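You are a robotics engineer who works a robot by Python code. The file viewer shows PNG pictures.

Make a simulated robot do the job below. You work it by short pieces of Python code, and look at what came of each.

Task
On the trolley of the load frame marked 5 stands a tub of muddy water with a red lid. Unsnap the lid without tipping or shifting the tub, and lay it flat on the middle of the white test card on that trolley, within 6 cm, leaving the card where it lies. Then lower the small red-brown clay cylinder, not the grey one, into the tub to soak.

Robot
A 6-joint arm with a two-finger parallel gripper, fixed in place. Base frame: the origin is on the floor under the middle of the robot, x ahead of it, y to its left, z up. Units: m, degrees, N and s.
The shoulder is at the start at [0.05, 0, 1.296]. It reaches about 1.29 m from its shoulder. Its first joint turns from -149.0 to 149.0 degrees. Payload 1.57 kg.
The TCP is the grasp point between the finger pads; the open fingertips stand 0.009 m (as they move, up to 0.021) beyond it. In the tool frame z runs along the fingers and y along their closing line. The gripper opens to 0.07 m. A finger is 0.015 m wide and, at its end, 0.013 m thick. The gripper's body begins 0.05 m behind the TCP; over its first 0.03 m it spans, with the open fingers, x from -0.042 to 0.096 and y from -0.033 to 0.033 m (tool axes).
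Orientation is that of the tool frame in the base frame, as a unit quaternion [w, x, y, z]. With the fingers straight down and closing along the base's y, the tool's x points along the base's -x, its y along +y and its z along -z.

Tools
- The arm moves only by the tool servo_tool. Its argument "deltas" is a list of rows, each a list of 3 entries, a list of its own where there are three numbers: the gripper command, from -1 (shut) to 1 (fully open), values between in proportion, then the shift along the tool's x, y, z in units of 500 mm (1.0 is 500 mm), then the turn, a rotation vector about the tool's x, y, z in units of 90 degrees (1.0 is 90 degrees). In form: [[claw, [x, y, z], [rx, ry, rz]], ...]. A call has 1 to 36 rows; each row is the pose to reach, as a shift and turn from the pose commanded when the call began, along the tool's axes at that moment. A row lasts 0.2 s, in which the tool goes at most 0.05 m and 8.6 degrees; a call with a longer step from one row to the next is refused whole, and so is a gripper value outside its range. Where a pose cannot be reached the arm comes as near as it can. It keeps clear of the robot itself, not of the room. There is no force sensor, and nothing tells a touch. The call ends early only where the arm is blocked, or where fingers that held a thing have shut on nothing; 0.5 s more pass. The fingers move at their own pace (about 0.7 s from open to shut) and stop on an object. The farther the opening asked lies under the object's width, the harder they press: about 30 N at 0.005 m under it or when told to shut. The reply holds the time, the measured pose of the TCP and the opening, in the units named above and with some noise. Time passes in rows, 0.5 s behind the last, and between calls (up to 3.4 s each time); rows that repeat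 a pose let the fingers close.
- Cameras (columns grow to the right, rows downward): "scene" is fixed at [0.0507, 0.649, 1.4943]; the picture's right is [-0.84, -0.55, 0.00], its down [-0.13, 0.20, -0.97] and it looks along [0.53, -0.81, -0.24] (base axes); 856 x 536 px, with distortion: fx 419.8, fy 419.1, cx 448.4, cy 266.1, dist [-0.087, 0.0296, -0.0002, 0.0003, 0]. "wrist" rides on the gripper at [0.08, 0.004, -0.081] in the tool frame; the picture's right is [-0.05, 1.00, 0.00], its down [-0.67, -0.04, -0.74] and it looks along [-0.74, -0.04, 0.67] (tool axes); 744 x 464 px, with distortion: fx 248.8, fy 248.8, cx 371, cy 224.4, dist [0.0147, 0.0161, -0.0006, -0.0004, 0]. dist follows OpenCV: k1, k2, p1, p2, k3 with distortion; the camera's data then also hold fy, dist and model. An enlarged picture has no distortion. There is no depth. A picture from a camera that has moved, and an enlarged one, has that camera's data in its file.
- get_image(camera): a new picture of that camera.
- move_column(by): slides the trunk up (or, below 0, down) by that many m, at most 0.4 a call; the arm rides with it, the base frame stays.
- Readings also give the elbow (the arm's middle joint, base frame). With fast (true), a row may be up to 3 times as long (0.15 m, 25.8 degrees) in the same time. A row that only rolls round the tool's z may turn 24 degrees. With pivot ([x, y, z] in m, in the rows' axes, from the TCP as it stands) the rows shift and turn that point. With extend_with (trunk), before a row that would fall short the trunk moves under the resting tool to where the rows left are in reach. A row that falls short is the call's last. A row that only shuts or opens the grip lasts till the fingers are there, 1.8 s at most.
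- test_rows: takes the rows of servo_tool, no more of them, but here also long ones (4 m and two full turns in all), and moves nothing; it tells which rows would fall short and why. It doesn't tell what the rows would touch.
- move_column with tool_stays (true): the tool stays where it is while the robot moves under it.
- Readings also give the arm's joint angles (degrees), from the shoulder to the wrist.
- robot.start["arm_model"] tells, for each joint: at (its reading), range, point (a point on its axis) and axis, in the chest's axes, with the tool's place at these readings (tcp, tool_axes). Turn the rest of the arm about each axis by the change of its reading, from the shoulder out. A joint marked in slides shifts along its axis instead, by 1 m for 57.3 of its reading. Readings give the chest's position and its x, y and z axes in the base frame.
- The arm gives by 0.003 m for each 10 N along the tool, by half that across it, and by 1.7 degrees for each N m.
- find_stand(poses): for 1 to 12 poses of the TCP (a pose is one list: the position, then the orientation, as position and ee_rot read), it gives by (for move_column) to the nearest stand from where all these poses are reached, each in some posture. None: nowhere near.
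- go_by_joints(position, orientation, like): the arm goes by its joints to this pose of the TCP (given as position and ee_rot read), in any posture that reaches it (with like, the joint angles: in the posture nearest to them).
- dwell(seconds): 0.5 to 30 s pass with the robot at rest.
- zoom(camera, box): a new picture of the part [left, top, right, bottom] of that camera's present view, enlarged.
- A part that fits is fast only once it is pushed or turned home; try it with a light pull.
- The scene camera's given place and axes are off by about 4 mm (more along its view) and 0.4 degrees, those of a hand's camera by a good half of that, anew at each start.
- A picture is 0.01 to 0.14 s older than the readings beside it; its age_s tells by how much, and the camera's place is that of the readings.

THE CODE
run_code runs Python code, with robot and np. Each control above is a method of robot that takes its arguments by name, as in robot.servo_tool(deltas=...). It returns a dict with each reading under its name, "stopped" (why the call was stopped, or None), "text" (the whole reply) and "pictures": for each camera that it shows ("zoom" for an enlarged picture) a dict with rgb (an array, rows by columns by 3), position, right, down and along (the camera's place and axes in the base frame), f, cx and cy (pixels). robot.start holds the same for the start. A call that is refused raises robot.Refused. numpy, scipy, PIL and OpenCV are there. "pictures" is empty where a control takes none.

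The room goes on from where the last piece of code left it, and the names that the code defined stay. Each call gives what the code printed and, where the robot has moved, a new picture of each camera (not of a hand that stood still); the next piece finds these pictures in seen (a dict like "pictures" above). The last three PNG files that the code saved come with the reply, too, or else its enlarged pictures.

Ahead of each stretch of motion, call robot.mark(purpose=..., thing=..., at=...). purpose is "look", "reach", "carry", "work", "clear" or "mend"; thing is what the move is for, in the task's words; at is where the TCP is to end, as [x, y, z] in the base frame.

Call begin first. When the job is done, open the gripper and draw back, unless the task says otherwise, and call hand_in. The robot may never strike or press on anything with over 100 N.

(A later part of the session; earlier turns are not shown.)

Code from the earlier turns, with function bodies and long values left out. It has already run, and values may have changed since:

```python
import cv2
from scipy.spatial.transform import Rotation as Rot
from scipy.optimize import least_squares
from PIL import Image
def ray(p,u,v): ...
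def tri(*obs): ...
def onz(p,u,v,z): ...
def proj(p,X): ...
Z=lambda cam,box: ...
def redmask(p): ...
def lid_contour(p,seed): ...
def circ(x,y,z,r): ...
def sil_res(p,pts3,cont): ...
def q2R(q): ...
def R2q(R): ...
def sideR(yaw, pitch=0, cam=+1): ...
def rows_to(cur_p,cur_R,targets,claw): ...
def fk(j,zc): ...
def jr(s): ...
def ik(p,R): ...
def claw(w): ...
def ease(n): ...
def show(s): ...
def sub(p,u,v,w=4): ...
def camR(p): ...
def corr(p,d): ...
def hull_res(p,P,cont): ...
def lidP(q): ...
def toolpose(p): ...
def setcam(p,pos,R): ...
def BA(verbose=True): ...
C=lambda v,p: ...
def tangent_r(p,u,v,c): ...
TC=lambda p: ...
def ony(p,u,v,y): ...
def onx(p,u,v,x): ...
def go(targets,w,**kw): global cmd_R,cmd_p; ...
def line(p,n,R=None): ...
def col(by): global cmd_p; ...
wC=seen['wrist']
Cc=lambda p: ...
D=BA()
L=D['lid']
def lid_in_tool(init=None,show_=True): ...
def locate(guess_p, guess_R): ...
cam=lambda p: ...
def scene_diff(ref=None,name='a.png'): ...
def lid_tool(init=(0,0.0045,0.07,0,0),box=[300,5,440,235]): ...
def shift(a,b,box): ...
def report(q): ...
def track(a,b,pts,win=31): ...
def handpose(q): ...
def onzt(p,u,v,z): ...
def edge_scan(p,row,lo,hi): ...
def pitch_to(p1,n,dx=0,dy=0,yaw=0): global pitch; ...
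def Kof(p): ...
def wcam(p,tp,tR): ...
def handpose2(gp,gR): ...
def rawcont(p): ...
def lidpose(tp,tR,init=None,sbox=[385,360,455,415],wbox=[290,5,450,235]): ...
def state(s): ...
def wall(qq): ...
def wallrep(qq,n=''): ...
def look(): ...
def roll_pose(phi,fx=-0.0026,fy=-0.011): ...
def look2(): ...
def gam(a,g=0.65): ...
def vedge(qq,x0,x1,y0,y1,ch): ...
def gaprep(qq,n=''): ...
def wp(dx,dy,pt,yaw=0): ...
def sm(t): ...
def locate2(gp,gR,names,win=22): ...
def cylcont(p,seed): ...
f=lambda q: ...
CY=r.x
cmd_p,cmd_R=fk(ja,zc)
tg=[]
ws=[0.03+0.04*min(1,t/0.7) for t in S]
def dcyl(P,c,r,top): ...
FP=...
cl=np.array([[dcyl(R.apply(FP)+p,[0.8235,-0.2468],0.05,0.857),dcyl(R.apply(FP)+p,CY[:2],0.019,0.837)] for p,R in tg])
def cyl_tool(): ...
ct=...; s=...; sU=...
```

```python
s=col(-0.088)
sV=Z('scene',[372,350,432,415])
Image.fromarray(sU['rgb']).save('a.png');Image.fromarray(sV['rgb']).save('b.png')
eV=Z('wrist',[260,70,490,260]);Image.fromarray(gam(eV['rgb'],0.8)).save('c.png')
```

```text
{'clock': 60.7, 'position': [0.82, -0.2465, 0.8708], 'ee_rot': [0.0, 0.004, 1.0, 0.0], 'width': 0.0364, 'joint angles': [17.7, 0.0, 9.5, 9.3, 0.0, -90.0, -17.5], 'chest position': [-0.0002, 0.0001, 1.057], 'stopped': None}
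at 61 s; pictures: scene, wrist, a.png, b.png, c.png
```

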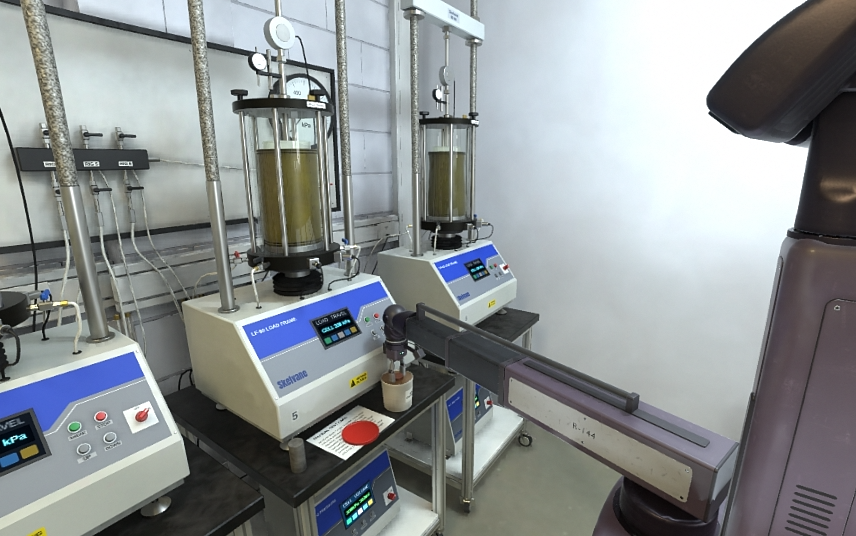

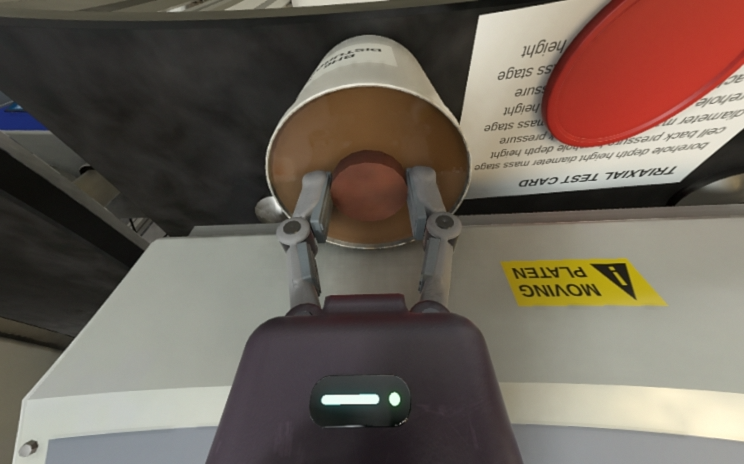

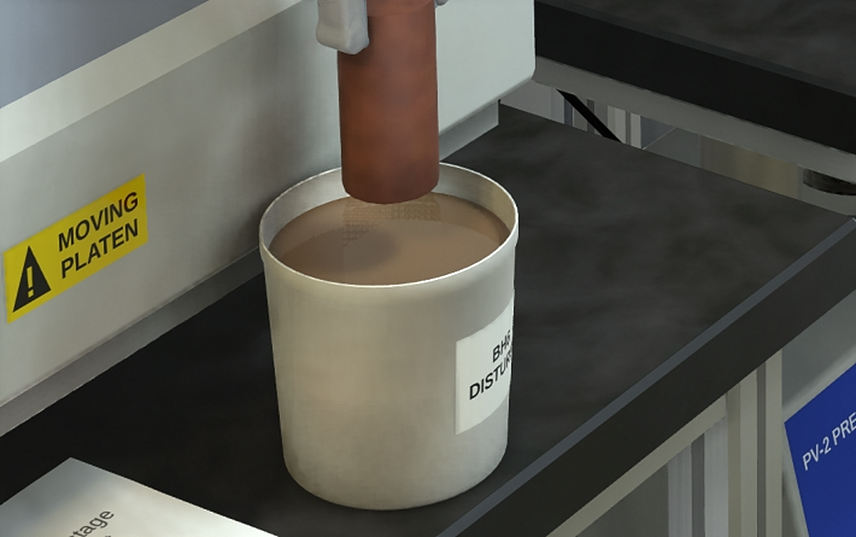

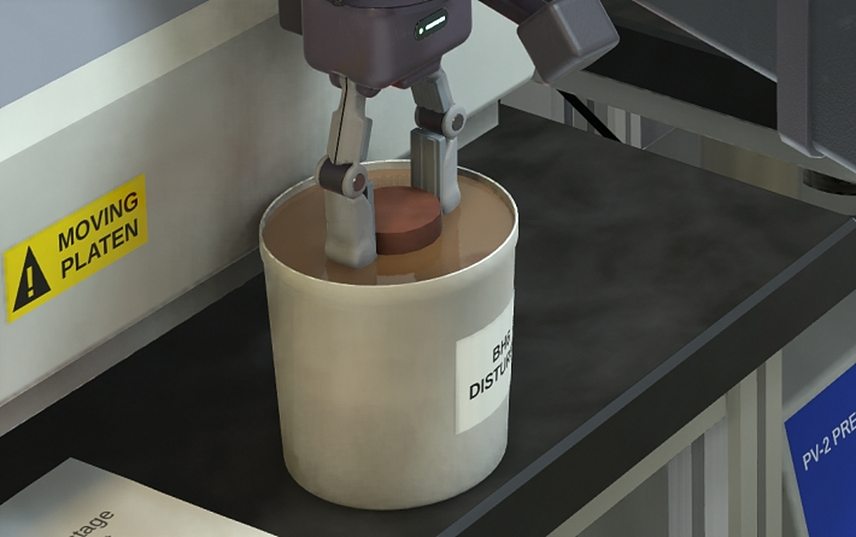

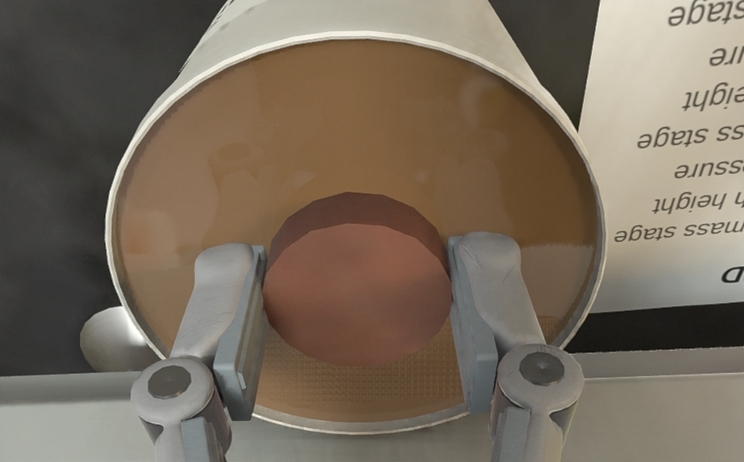

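```python
f1=Z('wrist',[325,205,415,260]);f2=Z('wrist',[320,135,420,225]);f3=Z('scene',[380,362,416,390])
for n,p in (('a',f1),('b',f2),('c',f3)): Image.fromarray(gam(p['rgb'],0.8)).save(n+'.png')
def prof(p,x0,x1,y0,y1):
    a=p['rgb'][y0:y1,x0:x1].astype(float).mean(1);return a
a=prof(f1,340,380,290,390)
for i in range(0,100,2): print(290+i,np.round(a[i]),end=' | ')
print(f1['f'],f3['f'])
```

```text
290 [81. 58. 37.] | 292 [81. 58. 37.] | 294 [81. 58. 38.] | 296 [83. 61. 41.] | 298 [86. 64. 44.] | 300 [86. 64. 44.] | 302 [86. 64. 44.] | 304 [86. 64. 44.] | 306 [86. 64. 44.] | 308 [87. 64. 44.] | 310 [87. 65. 44.] | 312 [87. 65. 44.] | 314 [87. 65. 44.] | 316 [88. 65. 44.] | 318 [88. 65. 44.] | 320 [88. 65. 44.] | 322 [88. 65. 44.] | 324 [85. 67. 47.] | 326 [103.  93.  78.] | 328 [102.  94.  81.] | 330 [101.  93.  80.] | 332 [100.  92.  79.] | 334 [100.  93.  80.] | 336 [100.  93.  80.] | 338 [100.  93.  80.] | 340 [100.  92.  80.] | 342 [99. 92. 79.] | 344 [97. 90. 78.] | 346 [96. 90. 78.] | 348 [96. 89. 77.] | 350 [94. 88. 76.] | 352 [95. 88. 76.] | 354 [94. 87. 75.] | 356 [95. 88. 75.] | 358 [132. 124. 107.] | 360 [135. 126. 108.] | 362 [134. 125. 106.] | 364 [134. 125. 108.] | 366 [61. 56. 46.] | 368 [55. 52. 44.] | 370 [56. 52. 44.] | 372 [56. 53. 45.] | 374 [56. 53. 46.] | 376 [60. 57. 50.] | 378 [63. 60. 52.] | 380 [65. 62. 54.] | 382 [72. 69. 61.] | 384 [76. 73. 64.] | 386 [78. 75. 67.] | 388 [80. 77. 68.] | 2058.6 5951.7
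at 61 s; pictures: a.png, b.png, c.png
```

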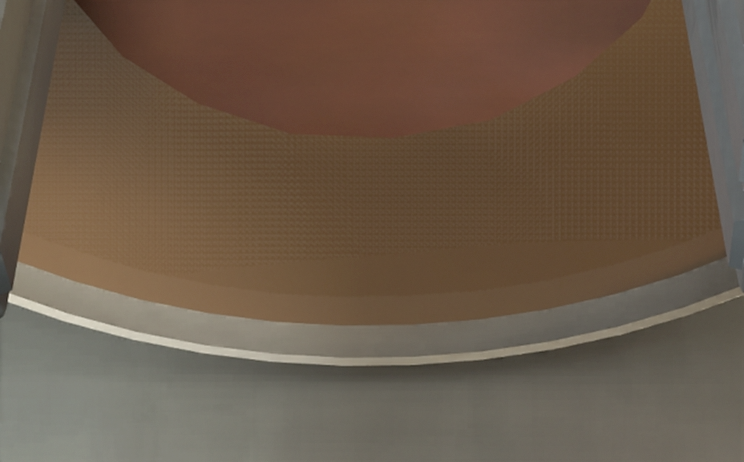

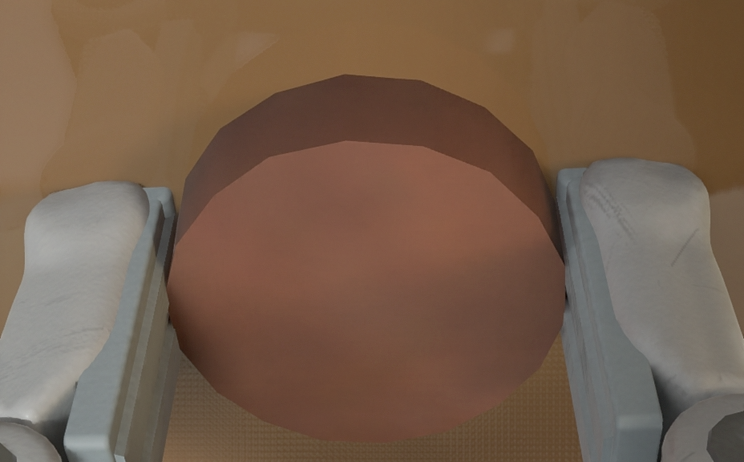

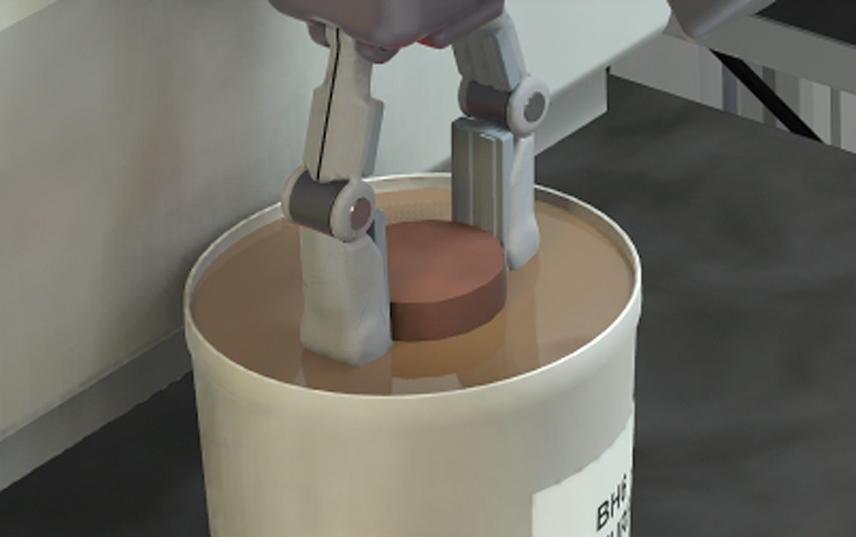

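```python
def freeboard(s):
    tp,tR=np.array(s['position']),q2R(s['ee_rot'])
    P=np.array([0.8235+0.0482,-0.2468,0.8565]);uv=proj(wcam(wC,tp,tR),P)[0]
    p=wcam(Z('wrist',[int(uv[0]-45),int(uv[1]-28),int(uv[0]+45),int(uv[1]+27)]),tp,tR)
    a=prof(p,355,385,130,300);d=np.abs(np.diff(a,axis=0)).sum(1)
    ks=[130+k for k in range(1,len(d)-1) if d[k]>14 and d[k]>=d[k-1] and d[k]>d[k+1]]
    print('edges',ks,'px per mm',(proj(p,P)-proj(p,P-[0,0,0.001]))[0,1]);return p
freeboard(s)
s=col(-0.014)
p=freeboard(s);Image.fromarray(gam(p['rgb'],0.8)).save('a.png')
sW=Z('scene',[372,350,432,415]);Image.fromarray(sW['rgb']).save('b.png')
```

```text
edges [200, 232, 241] px per mm 10.28242547033355
{'clock': 61.4, 'position': [0.8201, -0.2455, 0.8567], 'ee_rot': [0.0, 0.004, 1.0, 0.0], 'width': 0.0364, 'joint angles': [17.7, 0.0, 9.5, 9.3, 0.0, -90.0, -17.5], 'chest position': [-0.0004, 0.0005, 1.0426], 'stopped': None}
edges [223, 232, 240] px per mm 11.587356282284418
at 61 s; pictures: scene, wrist, a.png, b.png
```

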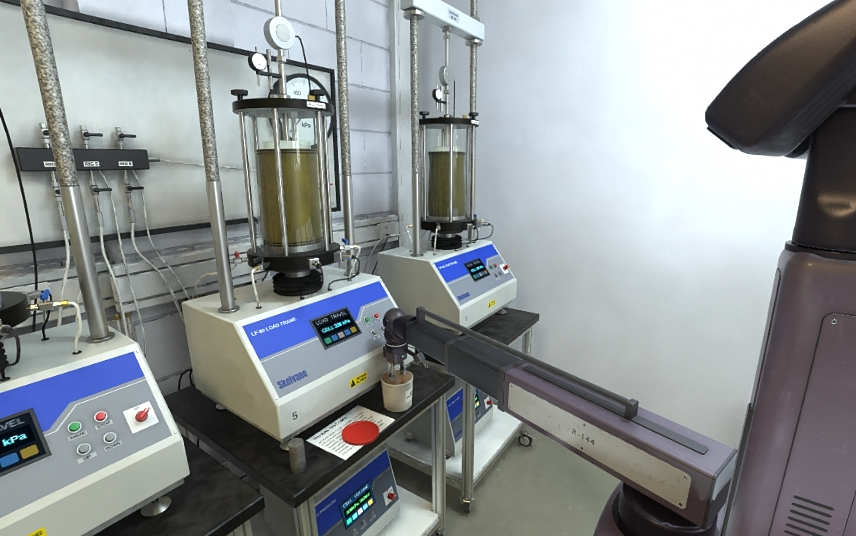

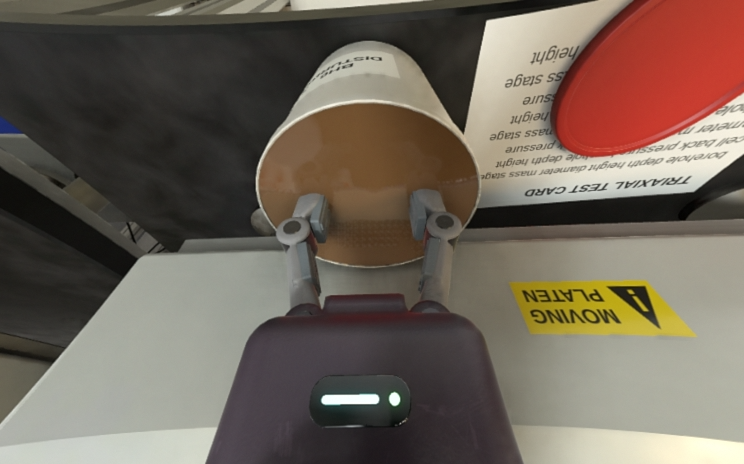

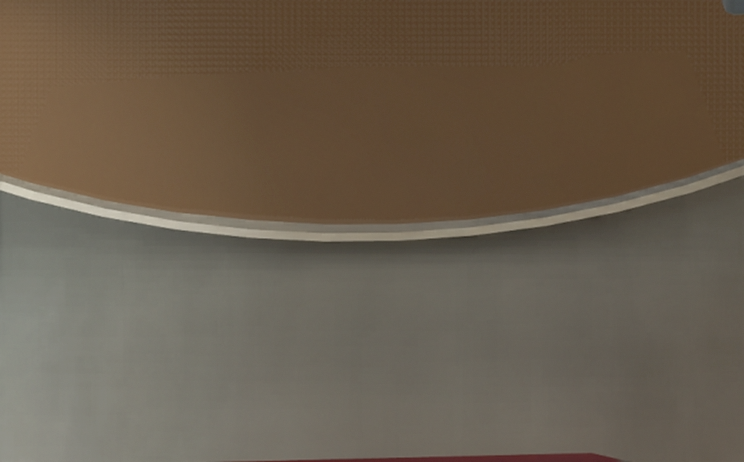

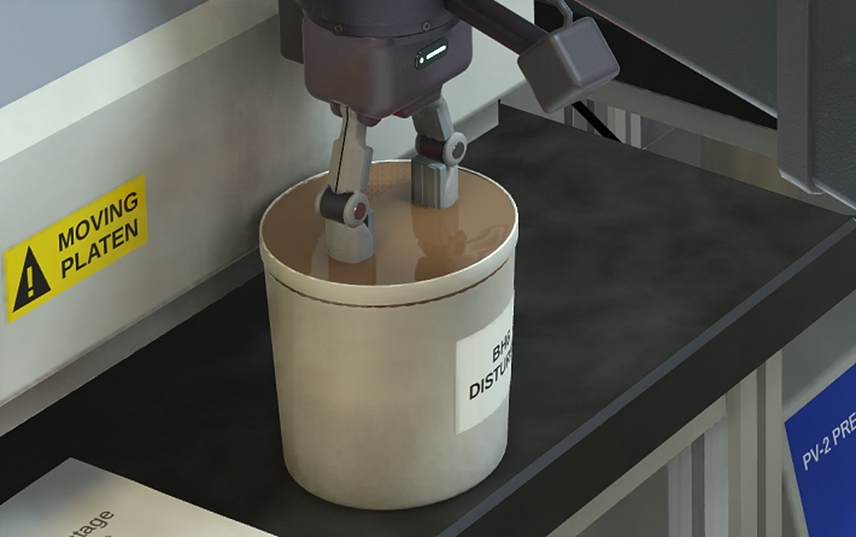

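```python
s=col(-0.006)
p=freeboard(s);Image.fromarray(gam(p['rgb'],0.8)).save('a.png')
sX=Z('scene',[372,350,432,415]);Image.fromarray(sX['rgb']).save('b.png')
```

```text
{'clock': 62.1, 'position': [0.821, -0.2462, 0.8514], 'ee_rot': [0.0, 0.004, 1.0, 0.0], 'width': 0.0364, 'joint angles': [17.7, 0.0, 9.5, 9.3, 0.0, -90.0, -17.5], 'chest position': [0.0003, 0.0003, 1.0366], 'stopped': None}
edges [251, 260] px per mm 12.169780970507645
at 62 s; pictures: scene, wrist, a.png, b.png
```

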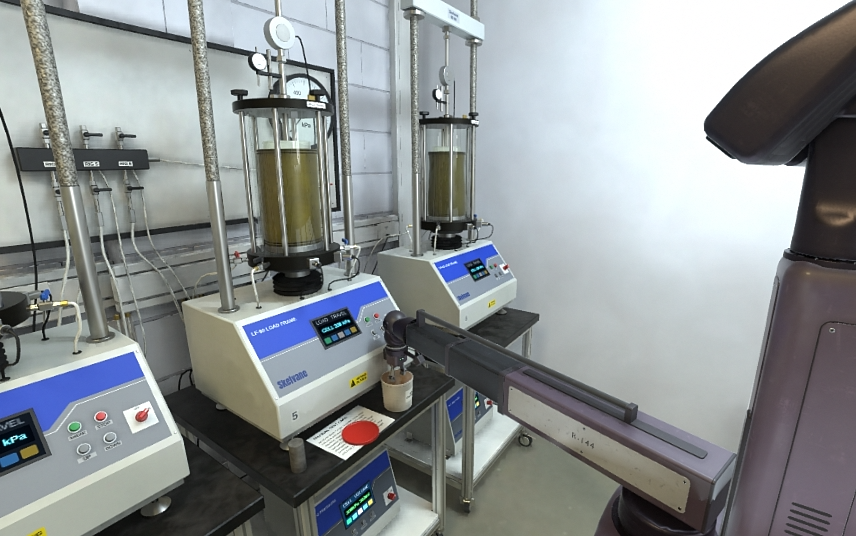

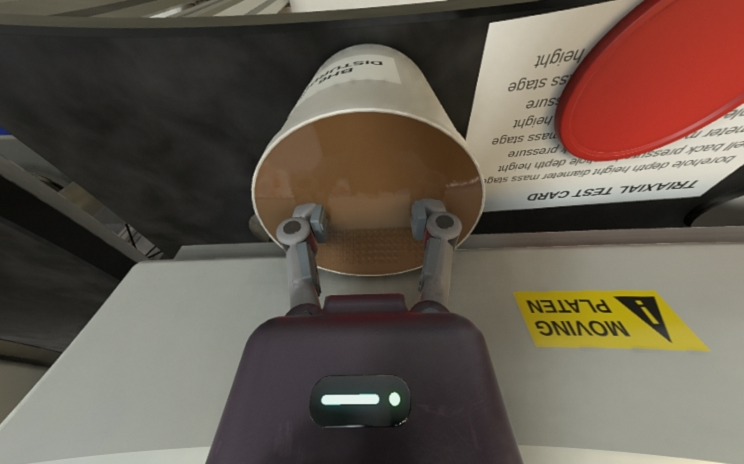

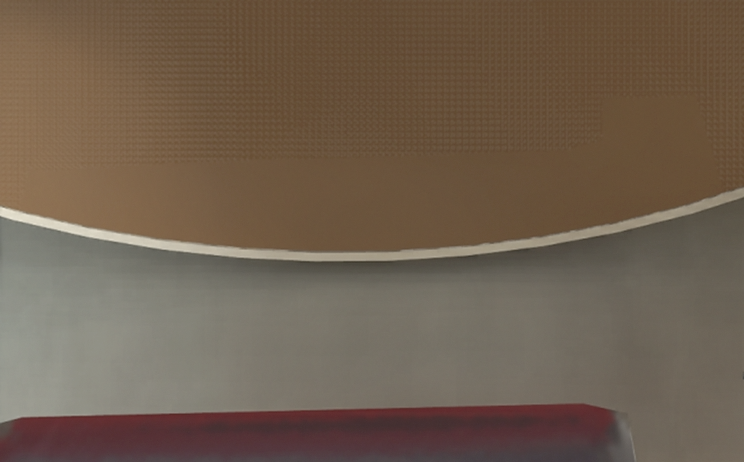

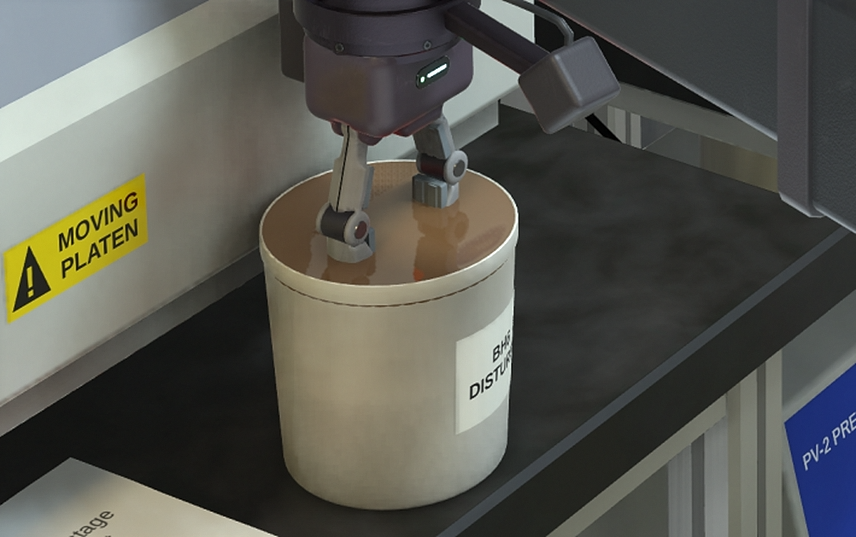

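```python
robot.mark(purpose='clear',thing='small red-brown clay cylinder',at=[0.8215,-0.2468,0.95])
s=go([(cmd_p,cmd_R)]*2,[0.040,0.046])
s=col(0.10)
sY=Z('scene',[372,350,432,415]);Image.fromarray(sY['rgb']).save('a.png')
e=Z('wrist',[260,0,490,190]);Image.fromarray(gam(e['rgb'],0.8)).save('b.png')
p=freeboard(s);Image.fromarray(gam(p['rgb'],0.8)).save('c.png')
```

```text
{'clock': 63.1, 'position': [0.819, -0.2455, 0.8501], 'ee_rot': [0.0, 0.004, 1.0, 0.0], 'width': 0.0455, 'joint angles': [17.7, 0.0, 9.5, 9.3, 0.0, -90.0, -17.5], 'chest position': [0.0012, -0.0001, 1.0372], 'stopped': None}
{'clock': 64.8, 'position': [0.8205, -0.2474, 0.9516], 'ee_rot': [0.0, 0.004, 1.0, 0.0], 'width': 0.0455, 'joint angles': [17.7, 0.0, 9.5, 9.3, 0.0, -90.0, -17.5], 'chest position': [0.0012, 0.0006, 1.1375], 'stopped': None}
edges [225, 235, 242] px per mm 5.79778148081374
at 65 s; pictures: scene, wrist, a.png, b.png, c.png
```

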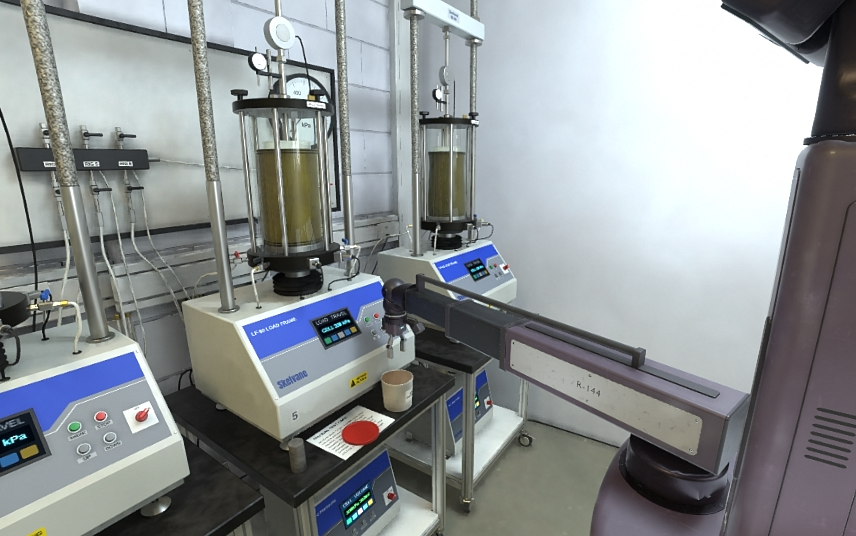

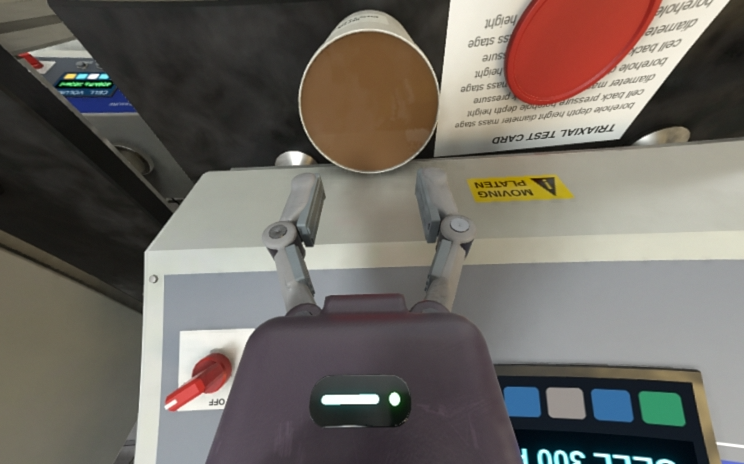

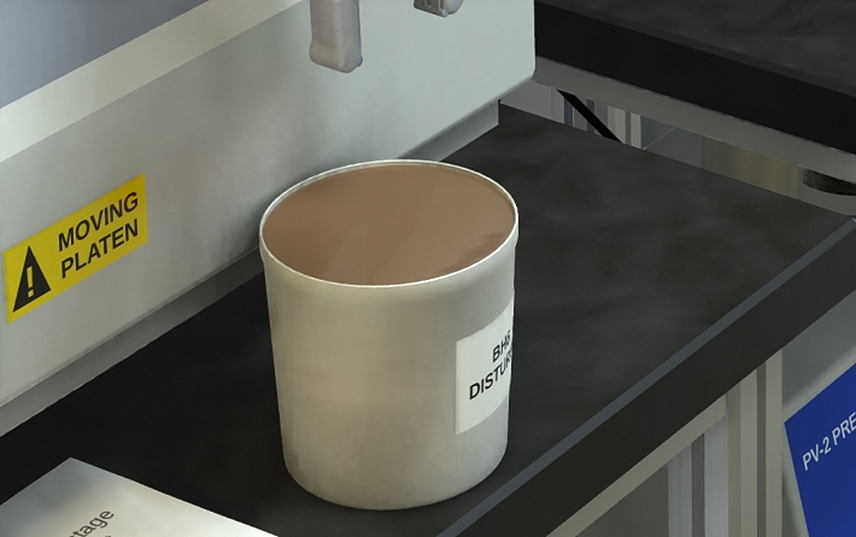

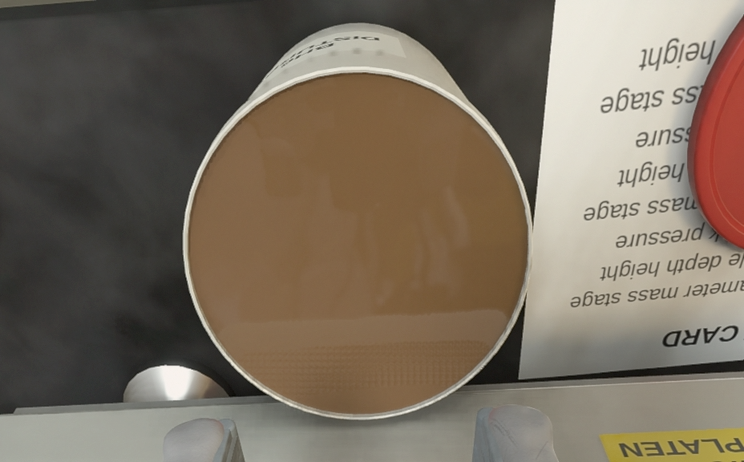

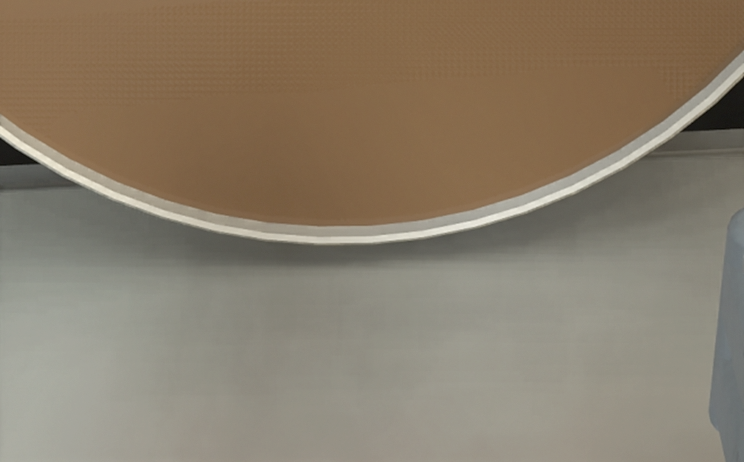

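```python
robot.mark(purpose='clear',thing='tub',at=[0.72,-0.215,0.95])
s=go(line(cmd_p+[-0.10,0.032,0],6),[0.052,0.06,0.07,0.07,0.07,0.07])
fc=C('S',Z('scene',[295,395,405,470]))
c=rawcont(fc)
r=least_squares(lambda q:hull_res(fc,Rot.from_rotvec([q[2],q[3],0]).apply(lidP([0,0,0,L[3],L[4]]))+[q[0],q[1],0.7688],c),[0.815,-0.07,0,0],x_scale=0.001,loss='soft_l1')
cn=np.array([onz(fc,*sub(fc,*uv)[1:],0.76) for uv in [(128,326),(399,457),(492,73),(744,171)]])
c0=np.array([D['L'][n] for n in ('C1','C2','C3','C4')])
print('lid',r.x[:2],'tilt',np.degrees(r.x[2:]),'from card middle',np.linalg.norm(r.x[:2]-cn.mean(0)[:2]),'card corners moved mm',np.linalg.norm(cn-c0,axis=1)*1000)
wallrep(Z('scene',[385,360,455,415]))
Image.fromarray(Z('scene',[260,340,480,500])['rgb']).save('a.png')
Image.fromarray(Z('scene',[355,305,410,345])['rgb']).save('b.png')
```

```text
{'clock': 66.4, 'position': [0.719, -0.2137, 0.9531], 'ee_rot': [0.0, 0.004, 1.0, 0.0], 'width': 0.0703, 'joint angles': [17.7, 0.0, 6.4, 6.3, 0.0, -90.0, -17.5], 'chest position': [0.0011, 0.0006, 1.1375], 'stopped': None}
lid [ 0.8131 -0.0707] tilt [0.3323 0.0448] from card middle 0.03251452008252361 card corners moved mm [0.5857 1.0962 1.49   2.052 ]
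 foot shift (mm, toward robot) -1.6 top -1.5 lean 0.0
at 66 s; pictures: scene, wrist, a.png, b.png
```

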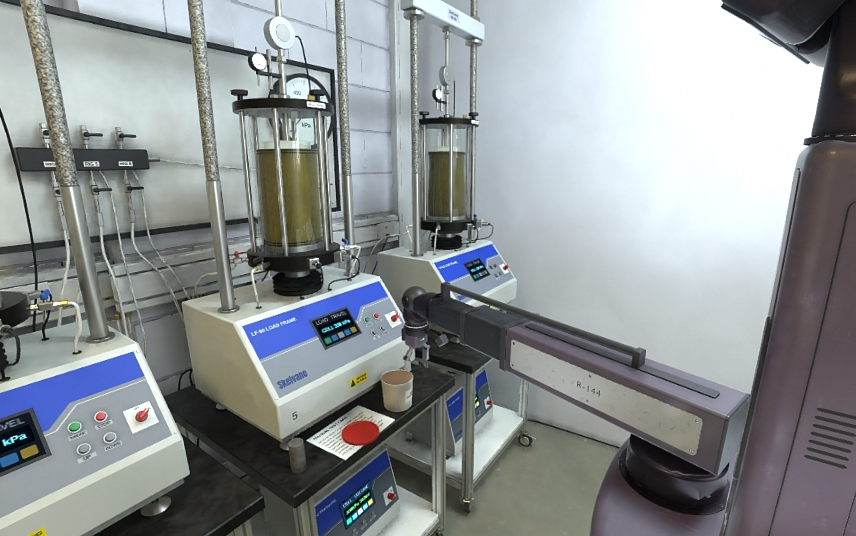

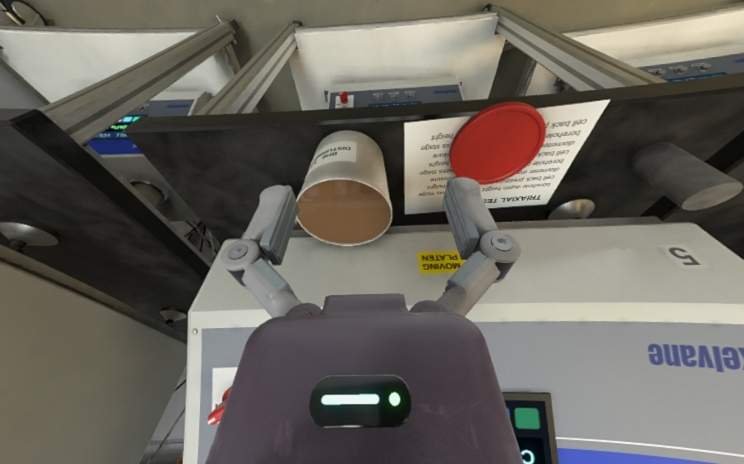

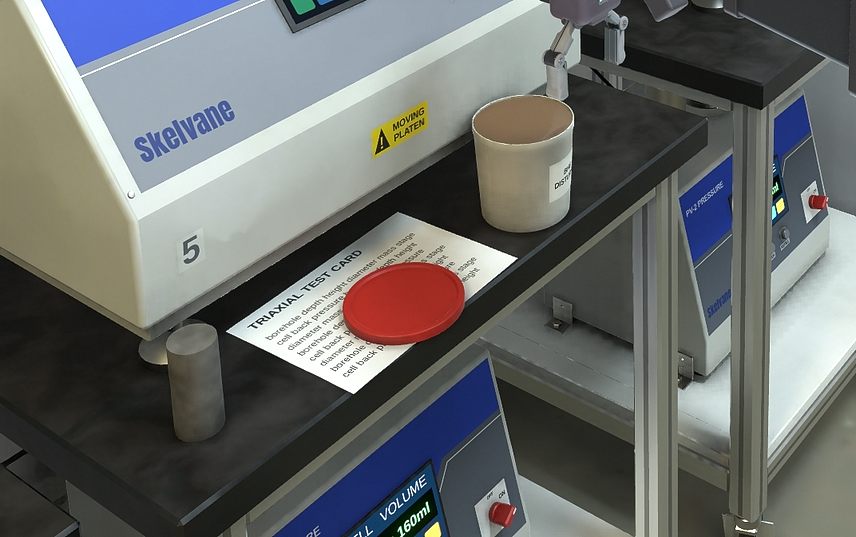

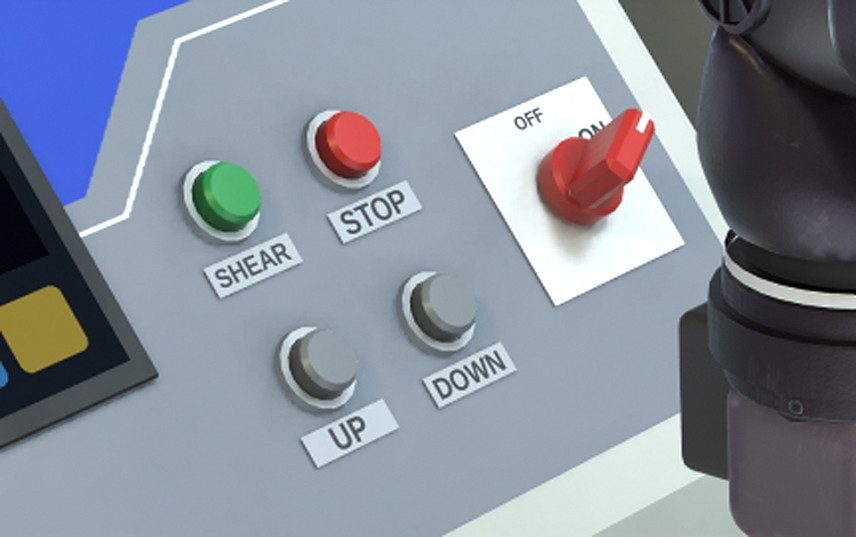

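Request:
hand_in()

```text
Handed in.
```

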